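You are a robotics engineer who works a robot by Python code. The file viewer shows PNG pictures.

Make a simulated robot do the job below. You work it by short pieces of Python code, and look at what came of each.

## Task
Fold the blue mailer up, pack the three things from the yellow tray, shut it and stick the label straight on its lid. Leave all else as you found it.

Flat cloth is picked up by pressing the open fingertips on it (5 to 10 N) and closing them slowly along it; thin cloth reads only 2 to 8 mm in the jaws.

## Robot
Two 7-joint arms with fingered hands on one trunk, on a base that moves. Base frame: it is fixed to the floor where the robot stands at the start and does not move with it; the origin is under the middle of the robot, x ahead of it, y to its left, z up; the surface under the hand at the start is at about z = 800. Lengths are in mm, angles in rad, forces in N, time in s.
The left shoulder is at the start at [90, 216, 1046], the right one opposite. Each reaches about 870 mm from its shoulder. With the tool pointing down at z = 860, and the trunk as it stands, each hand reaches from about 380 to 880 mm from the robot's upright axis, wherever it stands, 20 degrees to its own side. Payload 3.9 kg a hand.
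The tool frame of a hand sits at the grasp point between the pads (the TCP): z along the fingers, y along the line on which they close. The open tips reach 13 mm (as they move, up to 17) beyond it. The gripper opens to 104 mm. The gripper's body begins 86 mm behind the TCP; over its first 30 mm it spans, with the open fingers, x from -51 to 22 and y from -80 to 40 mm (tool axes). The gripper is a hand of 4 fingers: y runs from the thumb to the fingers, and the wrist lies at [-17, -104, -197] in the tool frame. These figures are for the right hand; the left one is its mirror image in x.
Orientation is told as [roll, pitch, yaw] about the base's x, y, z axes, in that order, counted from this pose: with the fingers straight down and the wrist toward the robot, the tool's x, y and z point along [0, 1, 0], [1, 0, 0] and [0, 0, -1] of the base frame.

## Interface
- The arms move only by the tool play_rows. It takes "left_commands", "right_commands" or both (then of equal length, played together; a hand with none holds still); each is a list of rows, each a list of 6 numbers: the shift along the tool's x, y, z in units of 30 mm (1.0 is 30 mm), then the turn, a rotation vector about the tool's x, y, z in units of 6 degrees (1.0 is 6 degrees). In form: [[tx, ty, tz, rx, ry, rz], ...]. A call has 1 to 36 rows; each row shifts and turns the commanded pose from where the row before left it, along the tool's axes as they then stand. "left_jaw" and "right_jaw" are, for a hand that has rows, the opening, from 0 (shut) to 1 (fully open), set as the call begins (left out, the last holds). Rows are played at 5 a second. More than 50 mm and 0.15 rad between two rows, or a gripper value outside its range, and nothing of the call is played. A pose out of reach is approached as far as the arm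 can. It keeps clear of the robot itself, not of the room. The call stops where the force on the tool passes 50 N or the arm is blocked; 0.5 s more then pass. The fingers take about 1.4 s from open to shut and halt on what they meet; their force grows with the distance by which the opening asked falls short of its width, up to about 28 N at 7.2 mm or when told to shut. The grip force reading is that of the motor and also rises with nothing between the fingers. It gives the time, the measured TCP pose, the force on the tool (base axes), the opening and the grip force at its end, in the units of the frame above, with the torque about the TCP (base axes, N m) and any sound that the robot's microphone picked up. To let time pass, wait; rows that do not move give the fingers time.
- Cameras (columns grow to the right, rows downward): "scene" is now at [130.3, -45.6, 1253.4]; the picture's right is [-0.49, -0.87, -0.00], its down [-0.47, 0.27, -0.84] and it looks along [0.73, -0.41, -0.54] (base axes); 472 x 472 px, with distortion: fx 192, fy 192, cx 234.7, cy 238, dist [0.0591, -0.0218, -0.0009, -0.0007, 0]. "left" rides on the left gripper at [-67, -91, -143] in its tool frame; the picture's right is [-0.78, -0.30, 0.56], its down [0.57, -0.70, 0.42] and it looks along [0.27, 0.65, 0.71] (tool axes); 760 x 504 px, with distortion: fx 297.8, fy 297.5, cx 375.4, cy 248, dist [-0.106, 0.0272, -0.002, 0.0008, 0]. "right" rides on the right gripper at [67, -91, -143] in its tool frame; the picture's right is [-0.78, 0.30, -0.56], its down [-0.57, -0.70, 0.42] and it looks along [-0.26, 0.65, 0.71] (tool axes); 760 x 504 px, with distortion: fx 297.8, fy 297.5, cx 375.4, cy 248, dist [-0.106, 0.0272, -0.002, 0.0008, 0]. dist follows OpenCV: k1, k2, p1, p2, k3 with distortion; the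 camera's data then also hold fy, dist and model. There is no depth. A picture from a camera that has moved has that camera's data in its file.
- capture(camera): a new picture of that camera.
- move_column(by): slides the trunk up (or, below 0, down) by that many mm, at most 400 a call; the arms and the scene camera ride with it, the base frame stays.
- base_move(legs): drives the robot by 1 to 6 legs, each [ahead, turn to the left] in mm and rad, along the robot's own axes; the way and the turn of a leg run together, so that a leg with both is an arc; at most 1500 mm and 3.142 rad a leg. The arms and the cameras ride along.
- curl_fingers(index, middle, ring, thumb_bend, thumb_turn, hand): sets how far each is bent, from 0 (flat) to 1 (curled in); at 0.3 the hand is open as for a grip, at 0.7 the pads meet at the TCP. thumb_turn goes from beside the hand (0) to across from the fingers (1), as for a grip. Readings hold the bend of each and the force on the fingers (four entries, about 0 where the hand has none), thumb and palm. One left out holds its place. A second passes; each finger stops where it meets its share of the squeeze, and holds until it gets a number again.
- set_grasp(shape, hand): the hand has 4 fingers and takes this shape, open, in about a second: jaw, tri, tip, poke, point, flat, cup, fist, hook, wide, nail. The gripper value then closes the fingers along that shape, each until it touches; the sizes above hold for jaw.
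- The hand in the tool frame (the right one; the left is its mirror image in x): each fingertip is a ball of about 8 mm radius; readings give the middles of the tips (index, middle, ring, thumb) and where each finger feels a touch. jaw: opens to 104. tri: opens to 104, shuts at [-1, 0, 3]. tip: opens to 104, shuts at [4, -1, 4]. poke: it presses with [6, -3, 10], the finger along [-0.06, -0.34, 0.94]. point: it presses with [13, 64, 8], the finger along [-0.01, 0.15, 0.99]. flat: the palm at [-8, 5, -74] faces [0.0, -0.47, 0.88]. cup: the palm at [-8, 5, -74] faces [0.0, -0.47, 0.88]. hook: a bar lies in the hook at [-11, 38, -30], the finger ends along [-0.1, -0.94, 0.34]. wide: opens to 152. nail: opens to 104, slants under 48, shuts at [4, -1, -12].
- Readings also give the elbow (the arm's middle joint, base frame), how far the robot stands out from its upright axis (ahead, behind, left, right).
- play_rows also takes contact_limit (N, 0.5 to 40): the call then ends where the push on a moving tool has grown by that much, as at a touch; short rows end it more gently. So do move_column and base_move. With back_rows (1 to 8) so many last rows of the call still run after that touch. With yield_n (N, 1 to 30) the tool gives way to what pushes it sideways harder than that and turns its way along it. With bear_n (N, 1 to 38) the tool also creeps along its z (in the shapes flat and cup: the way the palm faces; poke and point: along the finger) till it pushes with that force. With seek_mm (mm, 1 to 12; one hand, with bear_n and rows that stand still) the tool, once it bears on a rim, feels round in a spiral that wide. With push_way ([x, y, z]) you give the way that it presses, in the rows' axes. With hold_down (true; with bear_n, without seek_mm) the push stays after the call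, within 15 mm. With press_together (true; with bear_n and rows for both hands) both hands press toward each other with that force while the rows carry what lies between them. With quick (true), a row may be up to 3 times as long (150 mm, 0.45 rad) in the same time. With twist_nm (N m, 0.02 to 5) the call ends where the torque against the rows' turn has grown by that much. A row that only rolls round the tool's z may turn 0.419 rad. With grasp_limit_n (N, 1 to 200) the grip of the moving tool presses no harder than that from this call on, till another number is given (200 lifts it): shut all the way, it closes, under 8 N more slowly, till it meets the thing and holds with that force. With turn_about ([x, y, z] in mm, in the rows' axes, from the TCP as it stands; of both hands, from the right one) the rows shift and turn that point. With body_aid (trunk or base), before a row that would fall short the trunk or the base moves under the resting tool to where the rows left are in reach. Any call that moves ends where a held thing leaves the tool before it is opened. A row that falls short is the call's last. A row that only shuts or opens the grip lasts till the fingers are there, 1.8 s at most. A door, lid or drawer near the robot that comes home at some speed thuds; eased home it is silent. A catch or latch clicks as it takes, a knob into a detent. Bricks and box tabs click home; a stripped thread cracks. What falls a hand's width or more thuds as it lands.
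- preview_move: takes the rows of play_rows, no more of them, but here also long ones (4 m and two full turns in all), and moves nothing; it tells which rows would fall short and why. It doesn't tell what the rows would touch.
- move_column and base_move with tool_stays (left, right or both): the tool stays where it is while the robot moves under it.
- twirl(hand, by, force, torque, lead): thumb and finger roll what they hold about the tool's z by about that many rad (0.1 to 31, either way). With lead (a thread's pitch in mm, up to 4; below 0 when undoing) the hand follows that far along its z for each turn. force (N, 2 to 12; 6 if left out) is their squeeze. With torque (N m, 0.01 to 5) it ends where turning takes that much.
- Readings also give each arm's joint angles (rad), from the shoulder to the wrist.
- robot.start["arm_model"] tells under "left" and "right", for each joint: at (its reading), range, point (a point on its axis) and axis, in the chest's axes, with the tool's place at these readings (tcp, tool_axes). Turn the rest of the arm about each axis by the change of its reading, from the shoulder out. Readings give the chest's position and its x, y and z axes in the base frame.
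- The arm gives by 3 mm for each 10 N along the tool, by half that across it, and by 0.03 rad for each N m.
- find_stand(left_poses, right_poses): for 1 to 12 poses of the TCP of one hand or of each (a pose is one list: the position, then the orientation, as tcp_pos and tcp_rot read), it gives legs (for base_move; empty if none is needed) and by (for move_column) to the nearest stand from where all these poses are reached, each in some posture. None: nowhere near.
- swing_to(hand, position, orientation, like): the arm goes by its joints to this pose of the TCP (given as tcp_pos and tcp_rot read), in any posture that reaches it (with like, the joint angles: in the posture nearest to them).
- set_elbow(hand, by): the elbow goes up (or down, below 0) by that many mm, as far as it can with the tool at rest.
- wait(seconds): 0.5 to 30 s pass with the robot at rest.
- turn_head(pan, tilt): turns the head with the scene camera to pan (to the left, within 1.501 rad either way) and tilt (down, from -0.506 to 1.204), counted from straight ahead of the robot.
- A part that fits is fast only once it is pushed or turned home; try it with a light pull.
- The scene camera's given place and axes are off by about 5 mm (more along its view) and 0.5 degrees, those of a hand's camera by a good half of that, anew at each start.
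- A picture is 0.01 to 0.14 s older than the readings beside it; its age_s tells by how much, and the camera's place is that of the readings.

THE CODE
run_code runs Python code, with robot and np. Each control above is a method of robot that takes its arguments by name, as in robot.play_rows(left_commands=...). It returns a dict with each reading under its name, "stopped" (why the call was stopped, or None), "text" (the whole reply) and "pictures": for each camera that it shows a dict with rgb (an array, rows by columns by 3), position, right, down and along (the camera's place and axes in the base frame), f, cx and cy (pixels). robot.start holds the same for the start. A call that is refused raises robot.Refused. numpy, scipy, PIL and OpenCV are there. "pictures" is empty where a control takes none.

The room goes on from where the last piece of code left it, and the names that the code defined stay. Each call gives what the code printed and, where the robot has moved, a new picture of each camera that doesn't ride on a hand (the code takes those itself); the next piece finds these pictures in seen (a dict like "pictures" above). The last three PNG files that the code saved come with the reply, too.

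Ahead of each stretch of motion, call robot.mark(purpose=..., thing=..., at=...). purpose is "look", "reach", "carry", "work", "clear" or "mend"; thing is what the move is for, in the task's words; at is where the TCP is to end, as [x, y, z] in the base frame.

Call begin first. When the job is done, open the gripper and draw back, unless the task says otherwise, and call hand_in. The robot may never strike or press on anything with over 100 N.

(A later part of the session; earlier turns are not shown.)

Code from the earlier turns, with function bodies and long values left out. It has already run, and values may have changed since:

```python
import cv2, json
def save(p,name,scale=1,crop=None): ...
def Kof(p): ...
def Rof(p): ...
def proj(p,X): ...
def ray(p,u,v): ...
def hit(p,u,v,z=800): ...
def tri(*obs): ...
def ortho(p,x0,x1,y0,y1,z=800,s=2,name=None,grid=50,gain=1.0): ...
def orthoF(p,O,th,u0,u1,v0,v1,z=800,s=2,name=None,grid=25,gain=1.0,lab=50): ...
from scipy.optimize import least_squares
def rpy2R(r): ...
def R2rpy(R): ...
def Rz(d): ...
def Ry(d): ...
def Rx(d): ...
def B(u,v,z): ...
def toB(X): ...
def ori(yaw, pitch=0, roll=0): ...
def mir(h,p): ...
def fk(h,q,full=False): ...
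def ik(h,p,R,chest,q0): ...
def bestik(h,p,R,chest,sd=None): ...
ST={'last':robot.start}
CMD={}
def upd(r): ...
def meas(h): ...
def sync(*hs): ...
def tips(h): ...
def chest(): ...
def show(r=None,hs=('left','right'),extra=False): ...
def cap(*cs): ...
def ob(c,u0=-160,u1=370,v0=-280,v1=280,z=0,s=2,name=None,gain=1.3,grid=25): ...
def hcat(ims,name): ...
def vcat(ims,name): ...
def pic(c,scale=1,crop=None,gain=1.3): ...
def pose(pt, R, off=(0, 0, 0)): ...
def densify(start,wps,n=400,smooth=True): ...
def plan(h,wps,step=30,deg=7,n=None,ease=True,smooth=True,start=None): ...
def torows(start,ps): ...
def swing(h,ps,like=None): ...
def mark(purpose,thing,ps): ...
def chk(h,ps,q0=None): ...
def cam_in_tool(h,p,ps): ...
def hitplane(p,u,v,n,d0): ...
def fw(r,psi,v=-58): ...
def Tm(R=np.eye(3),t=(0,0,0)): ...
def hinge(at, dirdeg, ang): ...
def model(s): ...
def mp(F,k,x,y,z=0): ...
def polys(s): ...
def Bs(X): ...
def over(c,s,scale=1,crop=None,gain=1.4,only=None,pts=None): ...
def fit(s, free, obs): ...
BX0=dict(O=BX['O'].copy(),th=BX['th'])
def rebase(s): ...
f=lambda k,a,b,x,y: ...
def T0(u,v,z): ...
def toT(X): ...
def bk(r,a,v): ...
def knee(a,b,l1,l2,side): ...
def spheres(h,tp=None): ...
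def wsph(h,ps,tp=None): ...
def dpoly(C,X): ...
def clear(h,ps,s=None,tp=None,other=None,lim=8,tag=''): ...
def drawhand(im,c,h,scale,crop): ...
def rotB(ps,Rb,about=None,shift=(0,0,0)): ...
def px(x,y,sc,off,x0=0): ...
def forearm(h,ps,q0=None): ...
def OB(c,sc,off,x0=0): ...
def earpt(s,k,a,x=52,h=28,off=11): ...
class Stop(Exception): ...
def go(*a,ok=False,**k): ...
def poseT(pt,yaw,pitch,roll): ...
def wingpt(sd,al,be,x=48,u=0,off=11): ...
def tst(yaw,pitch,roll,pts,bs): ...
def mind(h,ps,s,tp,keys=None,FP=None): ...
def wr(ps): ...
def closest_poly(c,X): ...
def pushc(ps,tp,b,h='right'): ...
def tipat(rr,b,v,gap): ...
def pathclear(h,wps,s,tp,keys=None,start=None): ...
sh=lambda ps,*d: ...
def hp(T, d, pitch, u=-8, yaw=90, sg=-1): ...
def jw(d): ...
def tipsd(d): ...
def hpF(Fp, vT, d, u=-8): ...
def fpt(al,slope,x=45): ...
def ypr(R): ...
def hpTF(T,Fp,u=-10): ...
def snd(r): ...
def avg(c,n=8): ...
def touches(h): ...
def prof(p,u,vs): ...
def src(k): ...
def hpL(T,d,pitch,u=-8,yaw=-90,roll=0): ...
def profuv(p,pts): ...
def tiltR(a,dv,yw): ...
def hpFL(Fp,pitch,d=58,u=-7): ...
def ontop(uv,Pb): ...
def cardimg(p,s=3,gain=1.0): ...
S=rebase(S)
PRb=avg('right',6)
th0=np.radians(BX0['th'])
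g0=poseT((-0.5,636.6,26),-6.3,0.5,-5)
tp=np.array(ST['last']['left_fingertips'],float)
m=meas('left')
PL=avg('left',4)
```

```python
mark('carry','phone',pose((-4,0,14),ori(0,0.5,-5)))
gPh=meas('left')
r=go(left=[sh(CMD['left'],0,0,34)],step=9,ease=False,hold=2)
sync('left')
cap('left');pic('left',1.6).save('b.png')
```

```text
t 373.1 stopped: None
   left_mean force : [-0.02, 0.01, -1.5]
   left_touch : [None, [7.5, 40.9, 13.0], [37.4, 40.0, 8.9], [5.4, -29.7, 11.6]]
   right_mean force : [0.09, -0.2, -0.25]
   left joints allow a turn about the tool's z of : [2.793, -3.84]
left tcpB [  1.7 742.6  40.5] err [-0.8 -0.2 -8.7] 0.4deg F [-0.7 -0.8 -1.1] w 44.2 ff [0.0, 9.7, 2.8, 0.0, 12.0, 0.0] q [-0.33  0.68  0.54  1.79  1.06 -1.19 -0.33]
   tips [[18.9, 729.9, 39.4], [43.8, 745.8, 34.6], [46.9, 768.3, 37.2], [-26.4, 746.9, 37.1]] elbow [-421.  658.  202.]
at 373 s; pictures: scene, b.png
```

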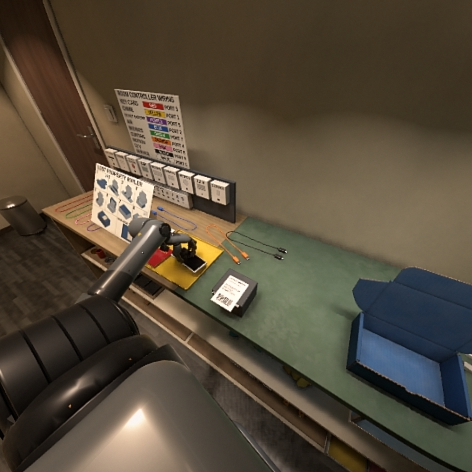

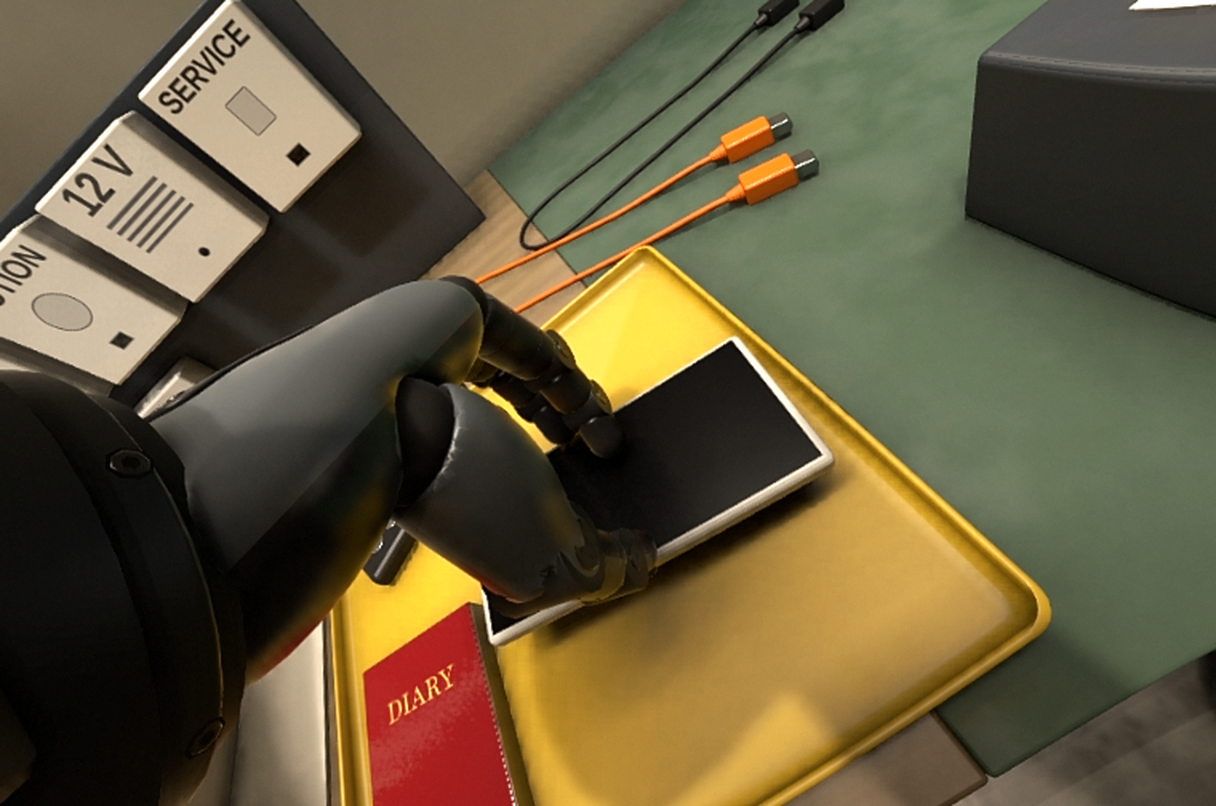

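```python
A0=avg('left',4);print(ST['last']['left_fingertips'],ST['last']['left_bend'])
r=upd(robot.wait(seconds=2));show(r,('left',));print(ST['last']['left_fingertips'],ST['last']['left_bend'])
A1=avg('left',4)
hcat([pic(A0,3.2,(280,200,540,420),2.2),pic(A1,3.2,(280,200,540,420),2.2)],'a.png')
# phone pose in hand: corners of the screen
def corner(p,x,y,w=4):
    g=cv2.cvtColor(np.clip(np.asarray(p['rgb']),0,255).astype(np.uint8),cv2.COLOR_RGB2GRAY)
    c=np.array([[[x,y]]],np.float32);cv2.cornerSubPix(g,c,(w,w),(-1,-1),(3,50,1e-3));return c[0,0]
for A in (A0,A1): print([corner(A,x/1.6,y/1.6).round(2) for x,y in ((733,343),(821,455),(494,634))])
```

```text
[[-9.5, 19.1, 2.1], [10.8, 40.9, 5.4], [33.2, 40.2, 0.8], [-0.3, -28.4, 3.2]] [0.62, 0.44, 0.45, 0.55, 1.0]
t 375.1 stopped: None
   left_mean force : [-0.23, -0.01, -1.82]
   left_touch : [None, [6.8, 41.3, 13.1], [35.9, 39.7, 8.9], [5.1, -30.5, 11.6]]
   right_mean force : [0.15, 0.15, 0.18]
left tcpB [  1.7 742.8  40.3] err [ 0.1  0.1 -0.2] 0.0deg F [-0.2 -0.2 -1.7] w 43.6 ff [0.0, 9.6, 2.8, 0.0, 12.0, 0.1] q [-0.33  0.68  0.54  1.79  1.06 -1.19 -0.33]
   tips [[18.9, 730.0, 39.2], [43.8, 746.0, 34.4], [47.0, 768.5, 37.0], [-26.3, 747.0, 36.9]] elbow [-421.  658.  202.]
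[[-9.5, 19.1, 2.1], [10.8, 40.9, 5.4], [33.2, 40.2, 0.8], [-0.3, -28.4, 3.2]] [0.63, 0.44, 0.45, 0.55, 1.0]
[array([456.7, 211.6], dtype=float32), array([513.9, 283.8], dtype=float32), array([305.4, 399.4], dtype=float32)]
[array([456.7, 211.6], dtype=float32), array([513.9, 283.9], dtype=float32), array([305.4, 398.6], dtype=float32)]
at 375 s; pictures: scene, a.png
```

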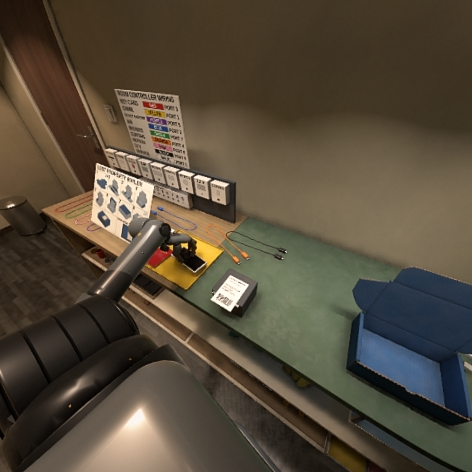

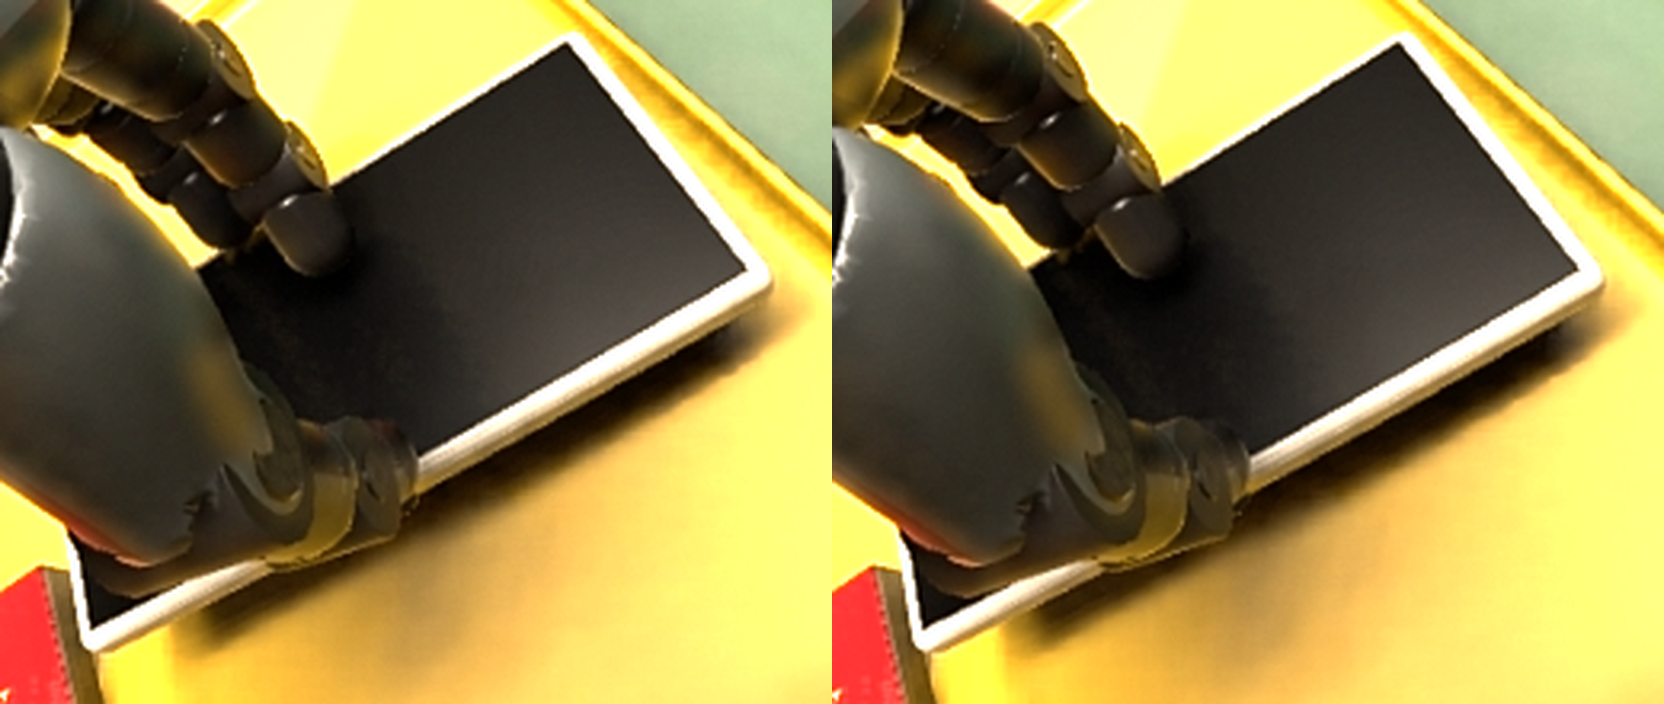

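```python
pic(A1,8,(430,190,530,300),1.0).save('a.png')
pic(A1,8,(290,340,430,420),1.6).save('b.png')
# screen corners in the earlier picture (PL) at z=813
c0=[corner(PL,x/1.6,y/1.6,3) for x,y in ((742,351),(835,473),(503,648))]
X0=np.array([hit(PL,*c,812.5) for c in c0]);print(toT(X0).round(1),np.linalg.norm(X0[0]-X0[1]),np.linalg.norm(X0[2]-X0[1]))
w_,l_=np.linalg.norm(X0[0]-X0[1]),np.linalg.norm(X0[2]-X0[1])
c1=[corner(A1,x/1.6,y/1.6,3) for x,y in ((733,343),(821,455),(496,632))];print(c0,c1)
Q=np.array([[w_/2,-l_/2,0],[-w_/2,-l_/2,0],[-w_/2,l_/2,0]])
def f(x):
    Rm=Rz(BX0['th']+x[3])@Ry(x[4])@Rx(x[5]);return (proj(A1,T0(*x[:3])+Q@Rm.T)-np.array(c1)).ravel()
s_=least_squares(f,[0,636,30,-6,0,0]);print(s_.x.round(1),s_.fun.round(2))
m=meas('left');print(toT(m[0]),[toT(m[0]+m[1]@np.array(t)).round(1) for t in r['left_touch'] if t])
```

```text
[[ 22.6 561.4   9.5]
 [-42.3 568.5   9.5]
 [-26.2 708.7   9.5]] 65.27190581017811 141.13046758596317
[array([462.2, 219.2], dtype=float32), array([519.7, 297.6], dtype=float32), array([313.3, 405.6], dtype=float32)] [array([456.5, 211.8], dtype=float32), array([513.7, 284. ], dtype=float32), array([310., 395.], dtype=float32)]
[  5.2 634.3  25.5  -4.5  -2.1   4.5] [-0. -0.  0. -0.  0.  0.]
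[ -2.8 636.8  40.3] [array([ 39. , 638.1,  27.1]), array([ 40.4, 667.5,  28.7]), array([-32.6, 644. ,  28. ])]
at 375 s; pictures: a.png, b.png
```

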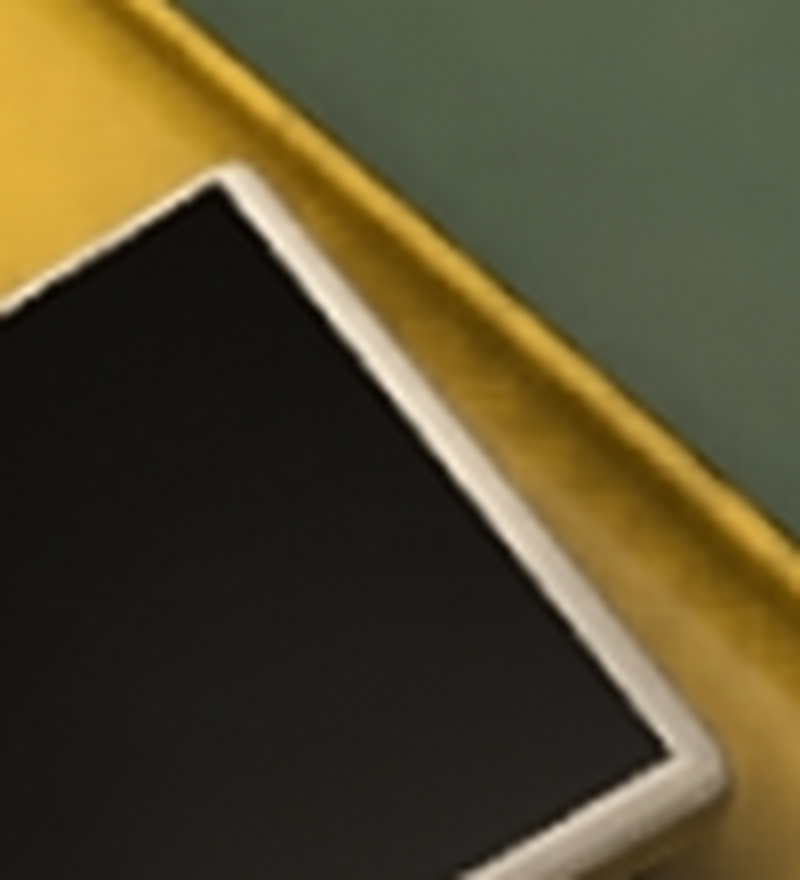

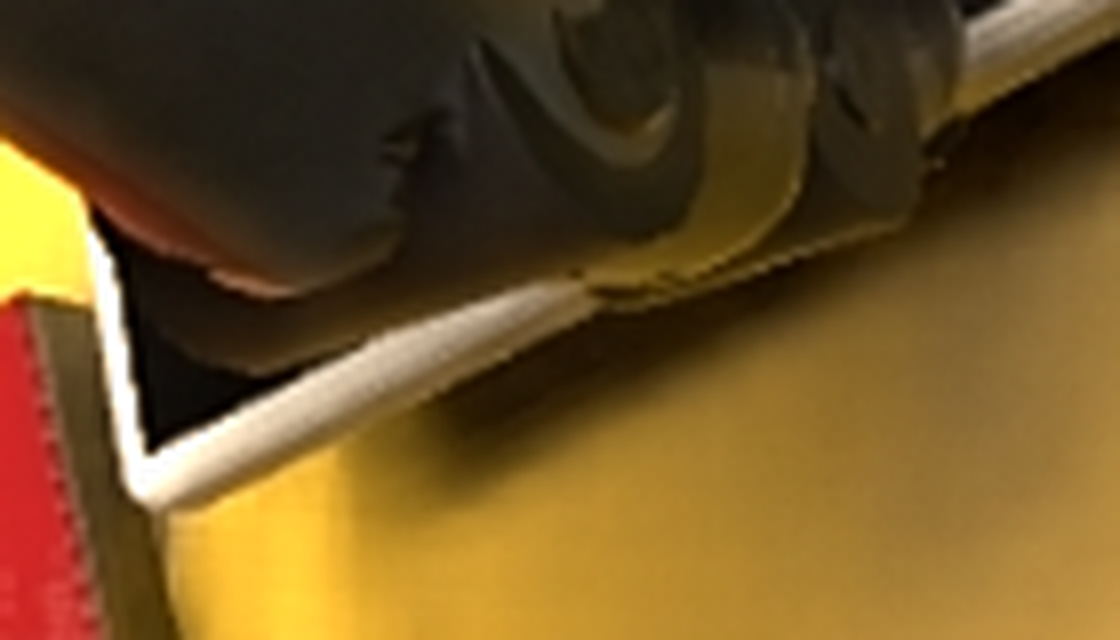

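```python
def shT(ps,du,dv,dz): return (ps[0]+Rz(BX0['th'])@np.array([du,dv,dz],float),ps[1])
c=CMD['left']
w1=shT(c,-20,40,0);w2=shT(c,-23,46,-10)
mark('mend','phone',w2)
r=go(left=[w1,w2],step=12,quiet=True)
show(r,('left',))
cap('left');pic('left',1.6).save('b.png')
```

```text
t 376.9 stopped: None
   left_touch : [None, [8.0, 40.8, 13.0], [36.7, 39.9, 9.1], [5.2, -29.9, 11.2]]
   left joints allow a turn about the tool's z of : [2.618, -3.84]
left tcpB [-17.8 791.1  31.1] err [0.5 1.  0.6] 0.1deg F [ 0.3 -0.  -1.6] w 43.6 ff [0.0, 10.0, 2.9, 0.1, 11.8, 0.1] q [-0.35  0.71  0.61  1.67  1.16 -1.19 -0.47]
   tips [[-0.6, 778.3, 30.0], [24.4, 794.2, 25.2], [27.5, 816.7, 27.8], [-44.8, 794.4, 27.9]] elbow [-420.  668.  210.]
at 377 s; pictures: scene, b.png
```

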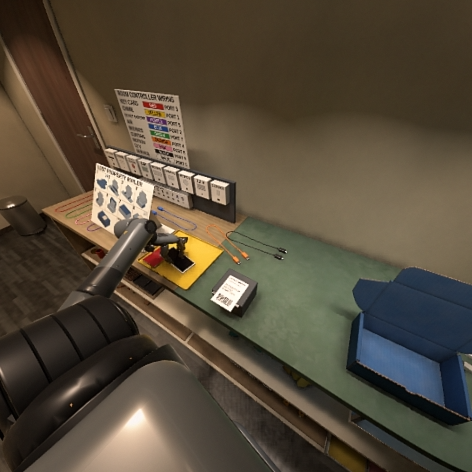

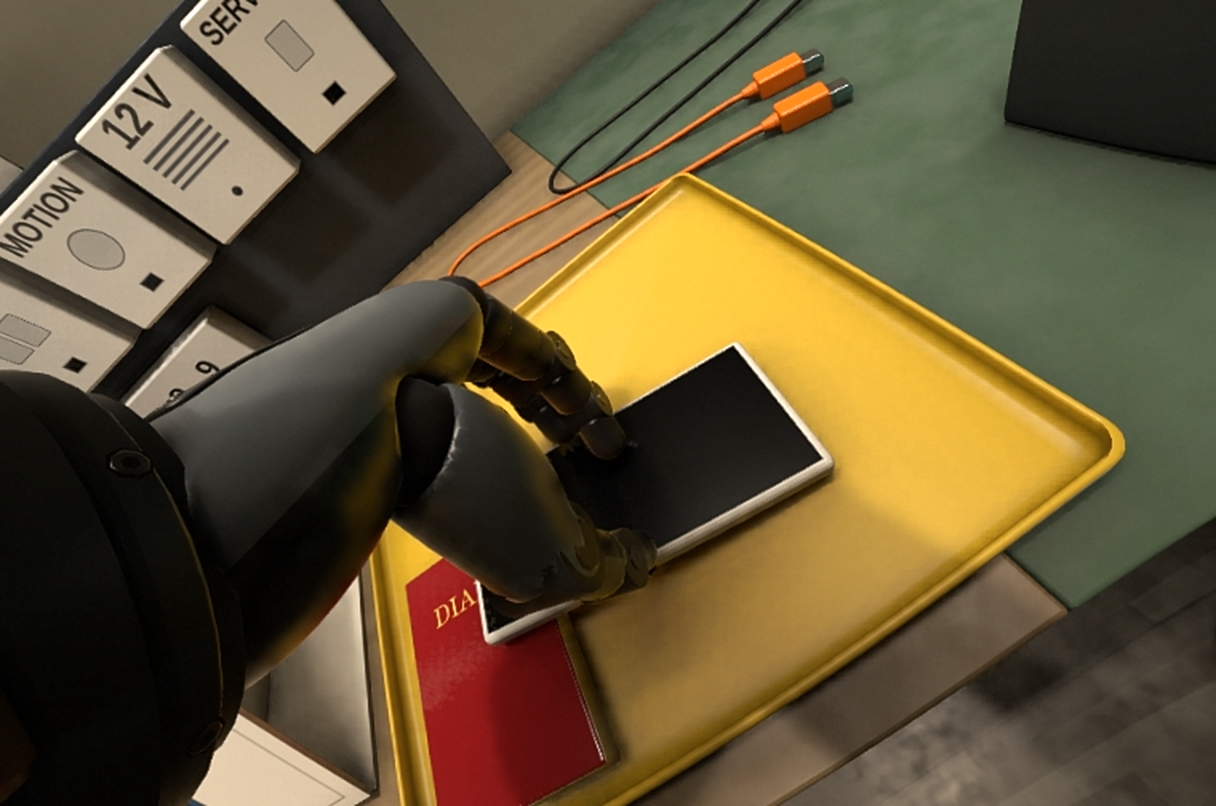

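```python
r=go(left=[CMD['left']],left_jaw=0.8,hold=2)
PL=avg('left',4)
pic(PL,1.6).save('b.png')
print(ST['last']['left_fingertips'])
orthoF(PL,BX0['O'],th0,-120,110,580,840,z=819,s=3.5,gain=1.1).save('a.png')
```

```text
t 378.3 stopped: None
   left_mean force : [0.05, 0.12, -0.63]
   right_mean force : [0.12, -0.03, 0.03]
   left joints allow a turn about the tool's z of : [2.618, -3.84]
left tcpB [-17.9 790.9  31.6] err [0.3 0.9 1.1] 0.2deg F [ 0.6 -0.4 -0.6] w 82.8 ff [0.0, 0.1, 0.1, 0.0, 0.0, 0.0] q [-0.35  0.71  0.61  1.67  1.16 -1.19 -0.47]
   tips [[28.7, 771.1, 30.0], [33.0, 792.8, 26.9], [36.4, 816.3, 27.4], [-67.9, 799.1, 28.0]] elbow [-420.  668.  210.]
[[-11.3, 49.3, 3.0], [11.0, 49.8, 4.2], [34.6, 49.1, 1.6], [-0.3, -50.6, 3.2]]
at 378 s; pictures: scene, b.png, a.png
```

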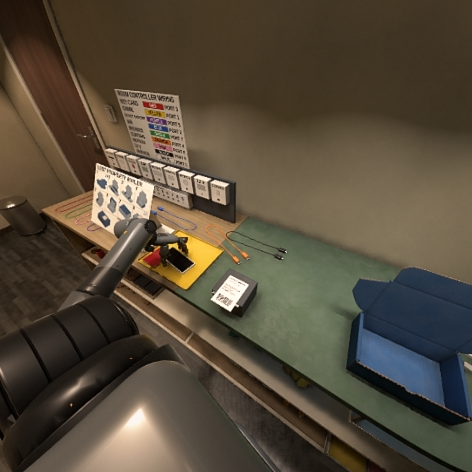

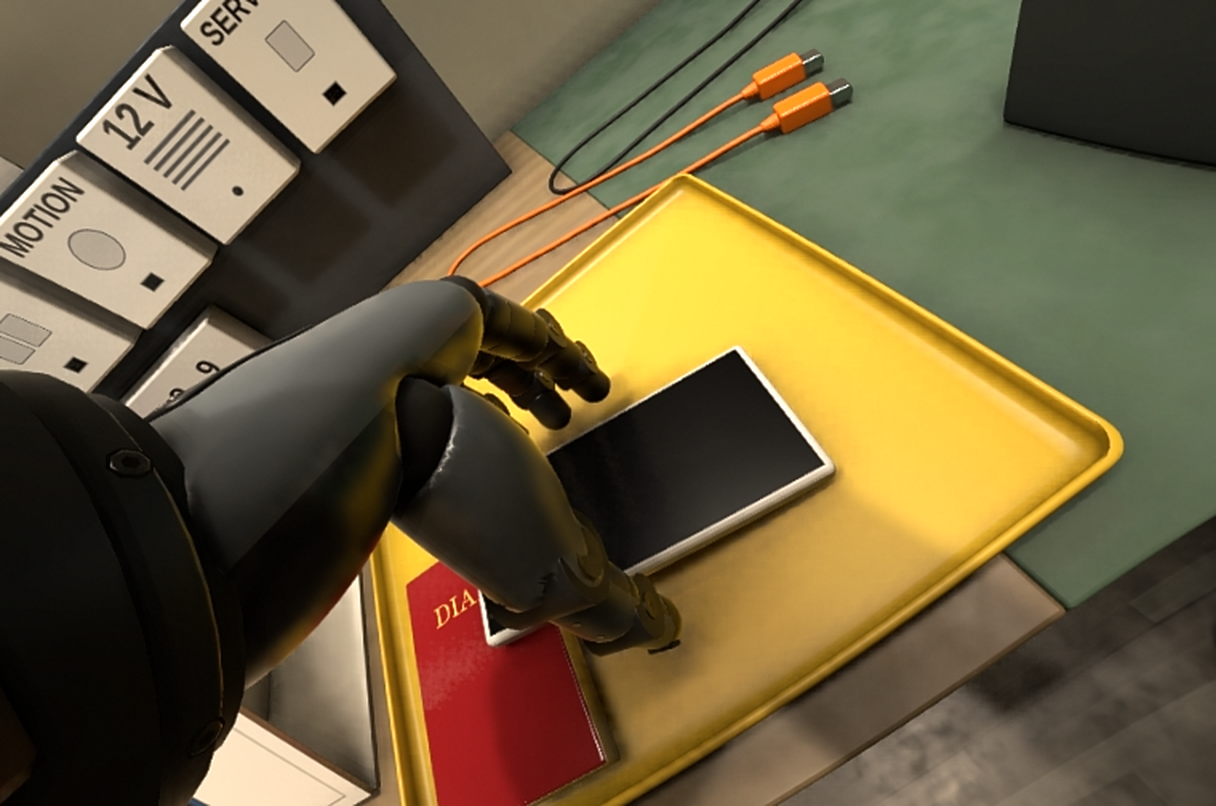

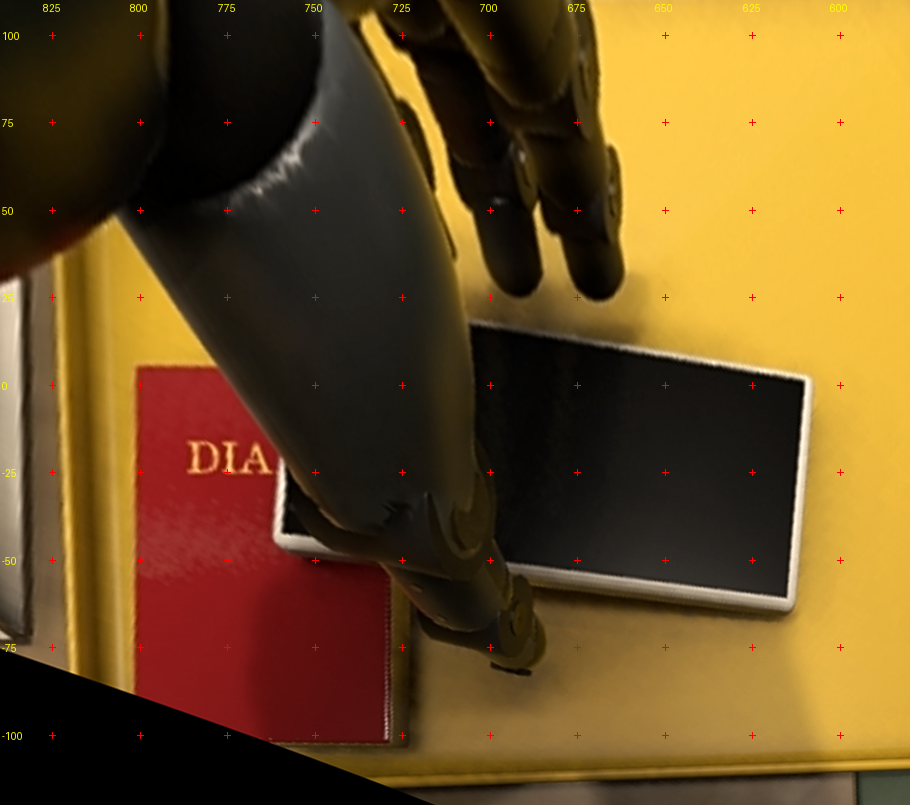

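```python
sync('left')
g1=poseT((-18,683,15.5),-5.5,0.5,1)
r=go(left=[g1],step=8,ease=False,quiet=True)
r=go(left=[CMD['left']],raw=True,hold=8,left_jaw=0.0,grasp_limit_n=14)
print(ST['last']['left_fingertips'])
mark('carry','phone',pose((-4,0,14),ori(0,0.5,-5)))
r=go(left=[poseT((-18,675,55),-5.5,0.5,-2)],step=12,ease=False,hold=1)
print(ST['last']['left_fingertips'])
cap('left');pic('left',1.6).save('b.png')
```

```text
t 382.2 stopped: None
   left_mean force : [-0.23, -0.08, 0.09]
   left_touch : [[-11.4, 35.2, 3.6], [11.1, 34.5, 3.8], [32.5, 34.0, 0.5], [-0.3, -37.3, 2.7]]
   right_mean force : [0.1, -0.08, 0.04]
   left joints allow a turn about the tool's z of : [2.793, -3.84]
left tcpB [-10.9 788.3  15.4] err [-0.5 -1.6 -0.1] 0.2deg F [-1.  -1.1  0.7] w 65.4 ff [8.0, 4.2, 2.1, 0.1, 14.4, 0.0] q [-0.35  0.68  0.55  1.71  1.02 -1.1  -0.45]
   tips [[26.6, 772.6, 10.9], [30.2, 793.5, 12.1], [33.6, 814.9, 14.5], [-52.3, 794.6, 11.1]] elbow [-426.  664.  206.]
[[-9.4, 39.5, 4.6], [11.8, 39.7, 3.8], [33.5, 39.5, 1.7], [-0.6, -41.9, 4.0]]
t 383.5 stopped: None
   left_touch : [[-10.8, 35.1, 3.8], [11.5, 34.3, 3.3], [32.8, 34.2, -0.1], [-0.1, -36.5, 3.7]]
   left joints allow a turn about the tool's z of : [2.793, -3.84]
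left tcpB [-10.4 779.4  55.5] err [ 0.5 -2.5  0.5] 0.2deg F [-0.4  0.2 -2.1] w 65.4 ff [8.1, 4.1, 1.9, 0.0, 14.1, 0.0] q [-0.37  0.71  0.61  1.78  1.09 -1.19 -0.38]
   tips [[27.0, 763.5, 51.7], [30.7, 784.4, 51.7], [34.0, 805.9, 52.9], [-51.8, 785.5, 51.1]] elbow [-428.  669.  213.]
[[-9.4, 39.5, 4.6], [11.8, 39.7, 3.8], [33.5, 39.5, 1.7], [-0.6, -41.9, 4.0]]
at 384 s; pictures: scene, b.png
```

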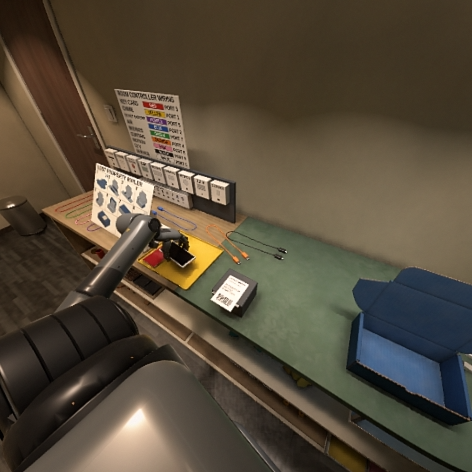

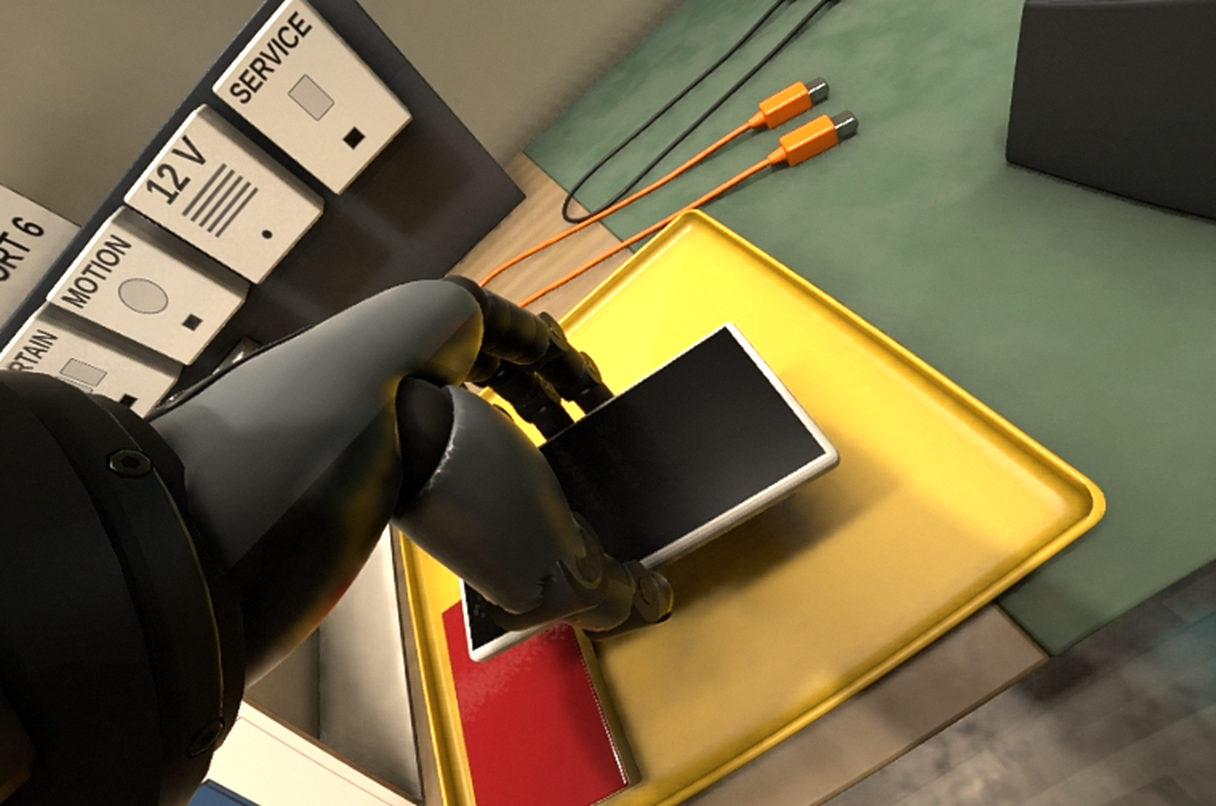

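```python
sync('left')
tpP=mir('left',ST['last']['left_fingertips'])
for u_ in (-4,-8,-12):
  for pi in (0,):
    ps=pose((u_,0,13),ori(0,pi,-5));print(u_,pi,{k:(round(float(v[0]),1),v[1]) for k,v in mind('left',ps,S,tpP).items() if v[0]<15})
    print(' open',{k:(round(float(v[0]),1),v[1]) for k,v in mind('left',ps,S,tipsd(90)).items() if v[0]<15})
WP=[pose((-25,640,125),ori(-8,0,-5)),pose((-30,300,150),ori(-4,0,-5)),pose((-18,30,130),ori(0,0,-5)),pose((-9,0,85),ori(0,0,-5))]
pathclear('left',WP,S,tpP)
go(left=WP,step=38,preview=True)
clear('left',WP[-1],S,tpP,other=(meas('right'),None))
```

```text
-4 0 {'base': (0.2, 'middle2'), 'b': (9.3, 'middle1'), 'table': (2.7, '')}
 open {'base': (0.1, 'middle2'), 'b': (7.3, 'middle1'), 'table': (2.6, '')}
-8 0 {'base': (0.2, 'middle2'), 'f': (13.8, 'thenar'), 'b': (13.3, 'middle1'), 'table': (2.7, '')}
 open {'base': (0.1, 'middle2'), 'f': (12.0, 'thenar'), 'b': (11.3, 'middle1'), 'table': (2.6, '')}
-12 0 {'base': (0.2, 'middle2'), 'f': (9.8, 'thenar'), 'table': (2.7, '')}
 open {'base': (0.1, 'middle2'), 'f': (8.0, 'thenar'), 'table': (2.6, '')}
{'f': (19, 'thumb', 70)}
24 rows: every row is in reach
left fingertips at the last pose, as now bent (base frame): [[559.0, -427.0, 883.0], [564.0, -406.0, 882.0], [569.0, -385.0, 883.0], [482.0, -399.0, 884.0]]
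 left [-9. -0. 85.] []
at 384 s; pictures: scene
```

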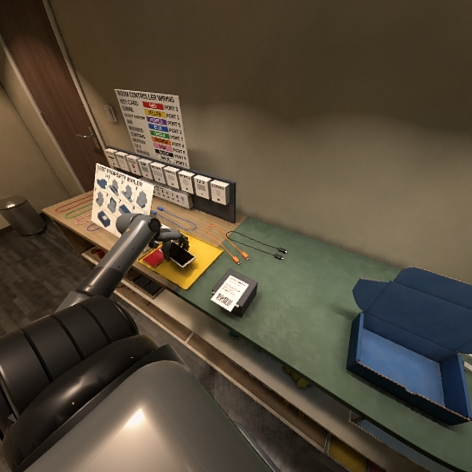

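```python
mark('carry','phone',pose((-7,0,14),ori(0,0,-5)))
r=go(left=WP,step=36)
cap()
over('left',S,1.4,only=['base','f','b','iL','iR']).save('b.png');over('right',S,1.4,only=['base','f','b','iL','iR','lid']).save('c.png')
```

```text
t 389.3 stopped: None
   left_touch : [[-11.0, 34.6, 3.3], [11.0, 34.2, 4.4], [32.5, 33.7, -0.1], [0.3, -37.0, 3.5]]
   left joints allow a turn about the tool's z of : [2.793, -0.698]
left tcpB [-9.9  0.  84.2] err [-0.9  0.  -0.8] 0.3deg F [-0.3 -0.6 -1.5] w 65.4 ff [7.8, 4.0, 1.7, 0.0, 13.7, 0.0] q [ 0.88  0.09 -1.19  1.5   0.19 -1.59  1.61]
   tips [[29.6, -9.9, 80.4], [29.9, 11.2, 79.3], [29.8, 33.0, 79.5], [-52.0, -0.9, 81.6]] elbow [-167.  378.  231.]
at 389 s; pictures: scene, b.png, c.png
```

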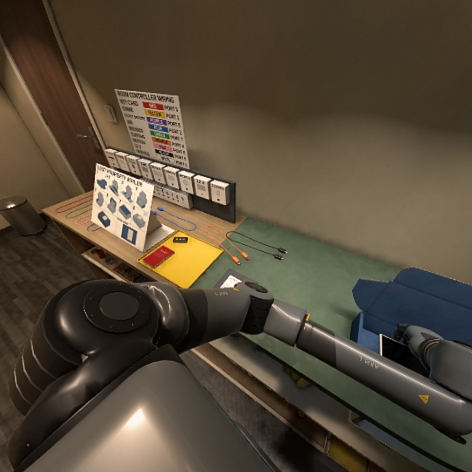

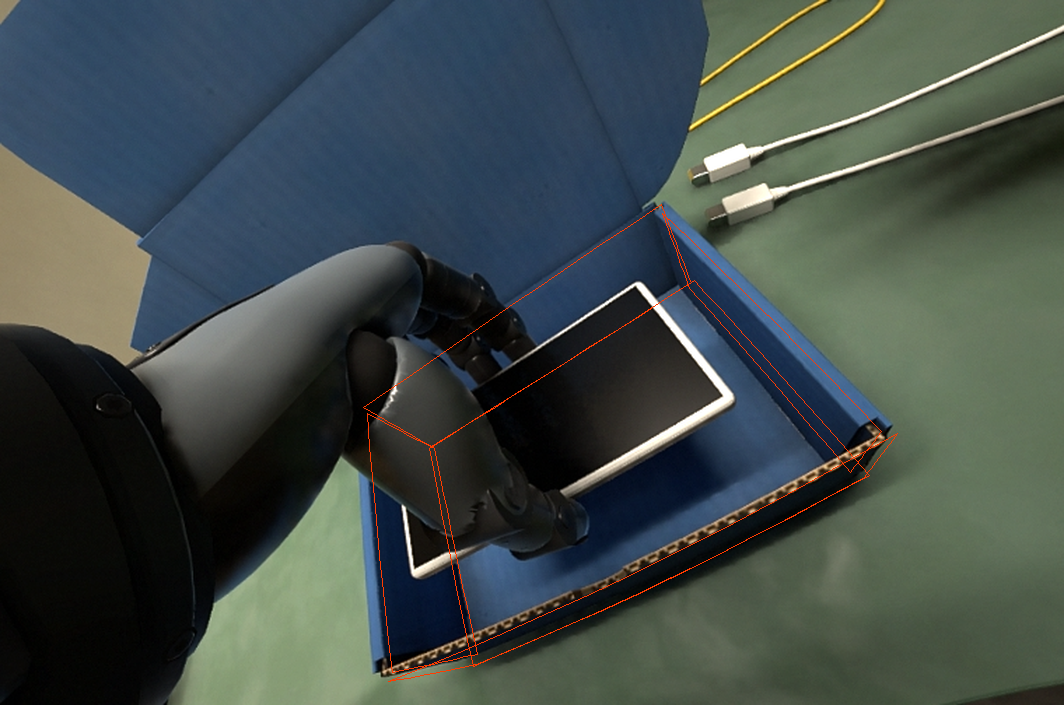

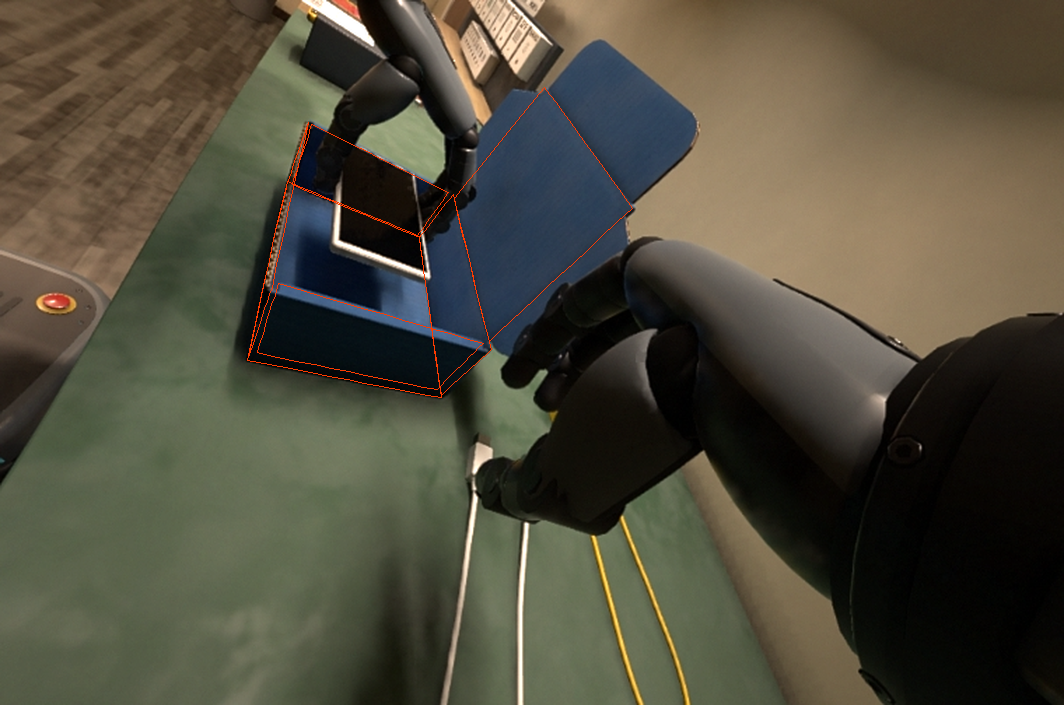

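```python
r=go(left=[pose((-6,0,19),ori(0,0,-5))],step=20,quiet=True)
r=go(left=[pose((-6,0,12.5),ori(0,0,-5))],step=5,ease=False,contact_limit=3)
sync('left','right')
mark('clear','phone',pose((-15,10,110),ori(0,0,-5)))
r=go(left=[CMD['left']],left_jaw=0.76,grasp_limit_n=14)
cap('left');pic('left',1.4).save('b.png')
PS=avg('scene',10)
orthoF(PS,BX0['O'],th0,-150,160,620,860,z=816,s=3.2,gain=1.1).save('a.png')
```

```text
t 392.1 stopped: stopped in row 2 (left hand): the force on the tool changed by as much as was asked; the commanded pose now lies on the row's line, as far along as the tool got
   left_touch : [[-9.8, 34.8, 4.4], [11.5, 34.7, 4.2], [33.3, 33.6, 0.2], [-0.2, -37.2, 3.5]]
   left joints allow a turn about the tool's z of : [1.396, -0.524]
   stopped in row 2 (left hand) : the force on the tool changed by as much as was asked; the commanded pose now lies on the row's line, as far along as the tool got
left tcpB [-7.1  0.8 14.5] err [0. 0. 0.] 0.0deg F [ 0.9  0.1 -1.6] w 65.4 ff [7.9, 4.2, 2.4, 0.0, 14.1, 0.1] q [ 0.83  0.06 -1.28  1.35  0.15 -1.44  1.68]
   tips [[32.4, -9.0, 10.7], [32.6, 12.2, 9.6], [32.5, 34.0, 9.9], [-48.7, 0.6, 11.5]] elbow [-178.  376.  220.]
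t 393.2 stopped: None
   left_mean force : [-0.32, 0.09, -0.04]
   left_touch : [None, [16.2, 48.4, 12.8], None, None]
   right_mean force : [0.12, 0.0, 0.02]
   left joints allow a turn about the tool's z of : [1.396, -0.524]
left tcpB [-7.   0.5 14.5] err [ 0.1 -0.3  0. ] 0.1deg F [-0.5  0.6 -0.9] w 78.8 ff [0.0, 0.3, 0.0, 0.0, 0.0, 0.0] q [ 0.83  0.06 -1.28  1.35  0.15 -1.44  1.68]
   tips [[39.3, -11.2, 11.9], [39.6, 11.5, 9.6], [39.6, 35.0, 10.5], [-56.3, 0.2, 12.5]] elbow [-178.  376.  220.]
at 393 s; pictures: scene, b.png, a.png
```

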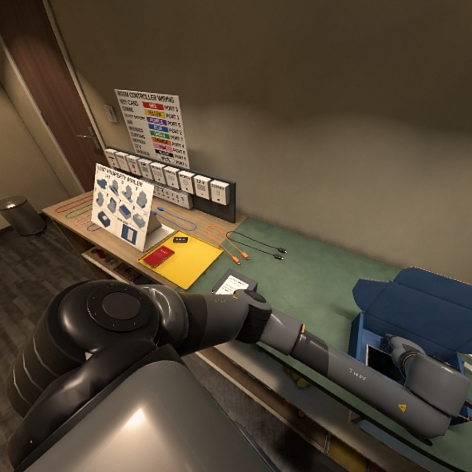

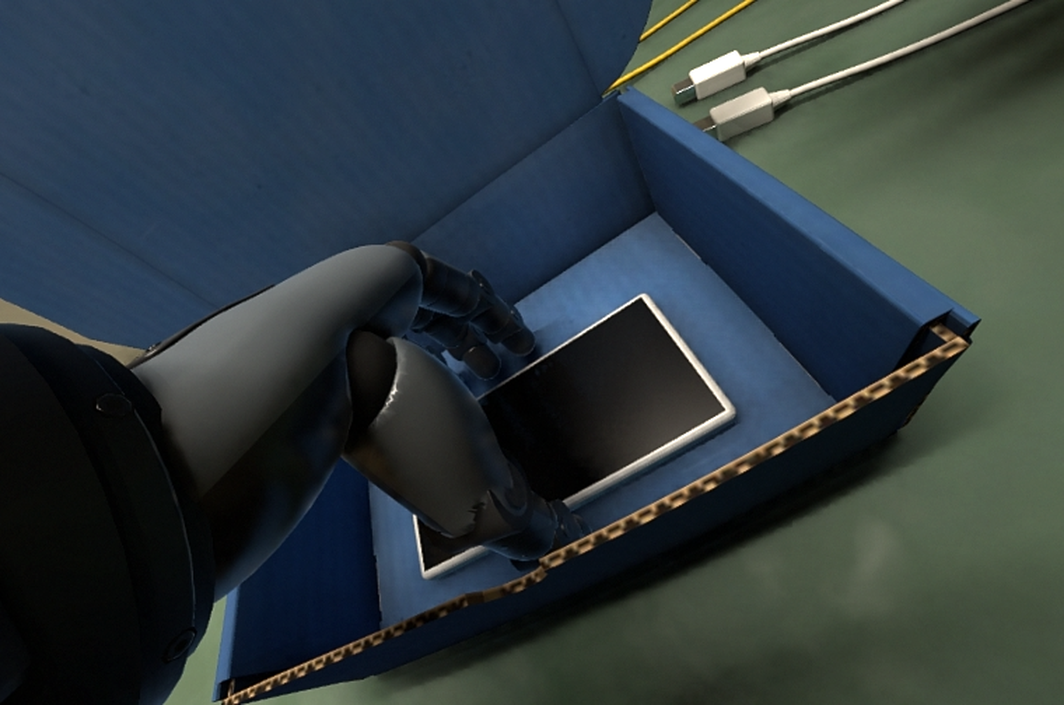

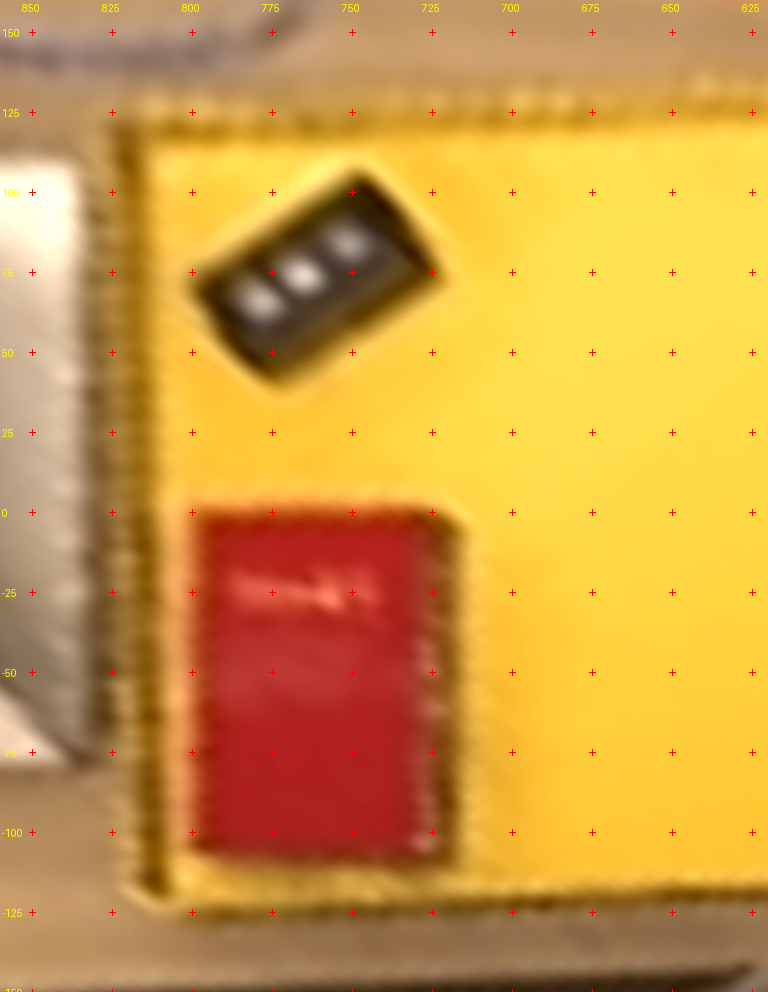

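```python
A=avg('left',6)
pic(A,6,(270,370,450,470),2.0).save('a.png')
pic(PRb,6,(170,90,290,260),2.0).save('b.png')
print(toB(hit(A,440/1.4,607/1.4,803+66)),toB(hit(A,547/1.4,565/1.4,803+66)))
a=orthoF(PL,BX0['O'],th0,-130,40,700,860,z=818,s=5,gain=1.2);a.save('c.png')
```

```text
[-71.8  21.5  66. ] [-73.5 -10.4  66. ]
at 393 s; pictures: a.png, b.png, c.png
```

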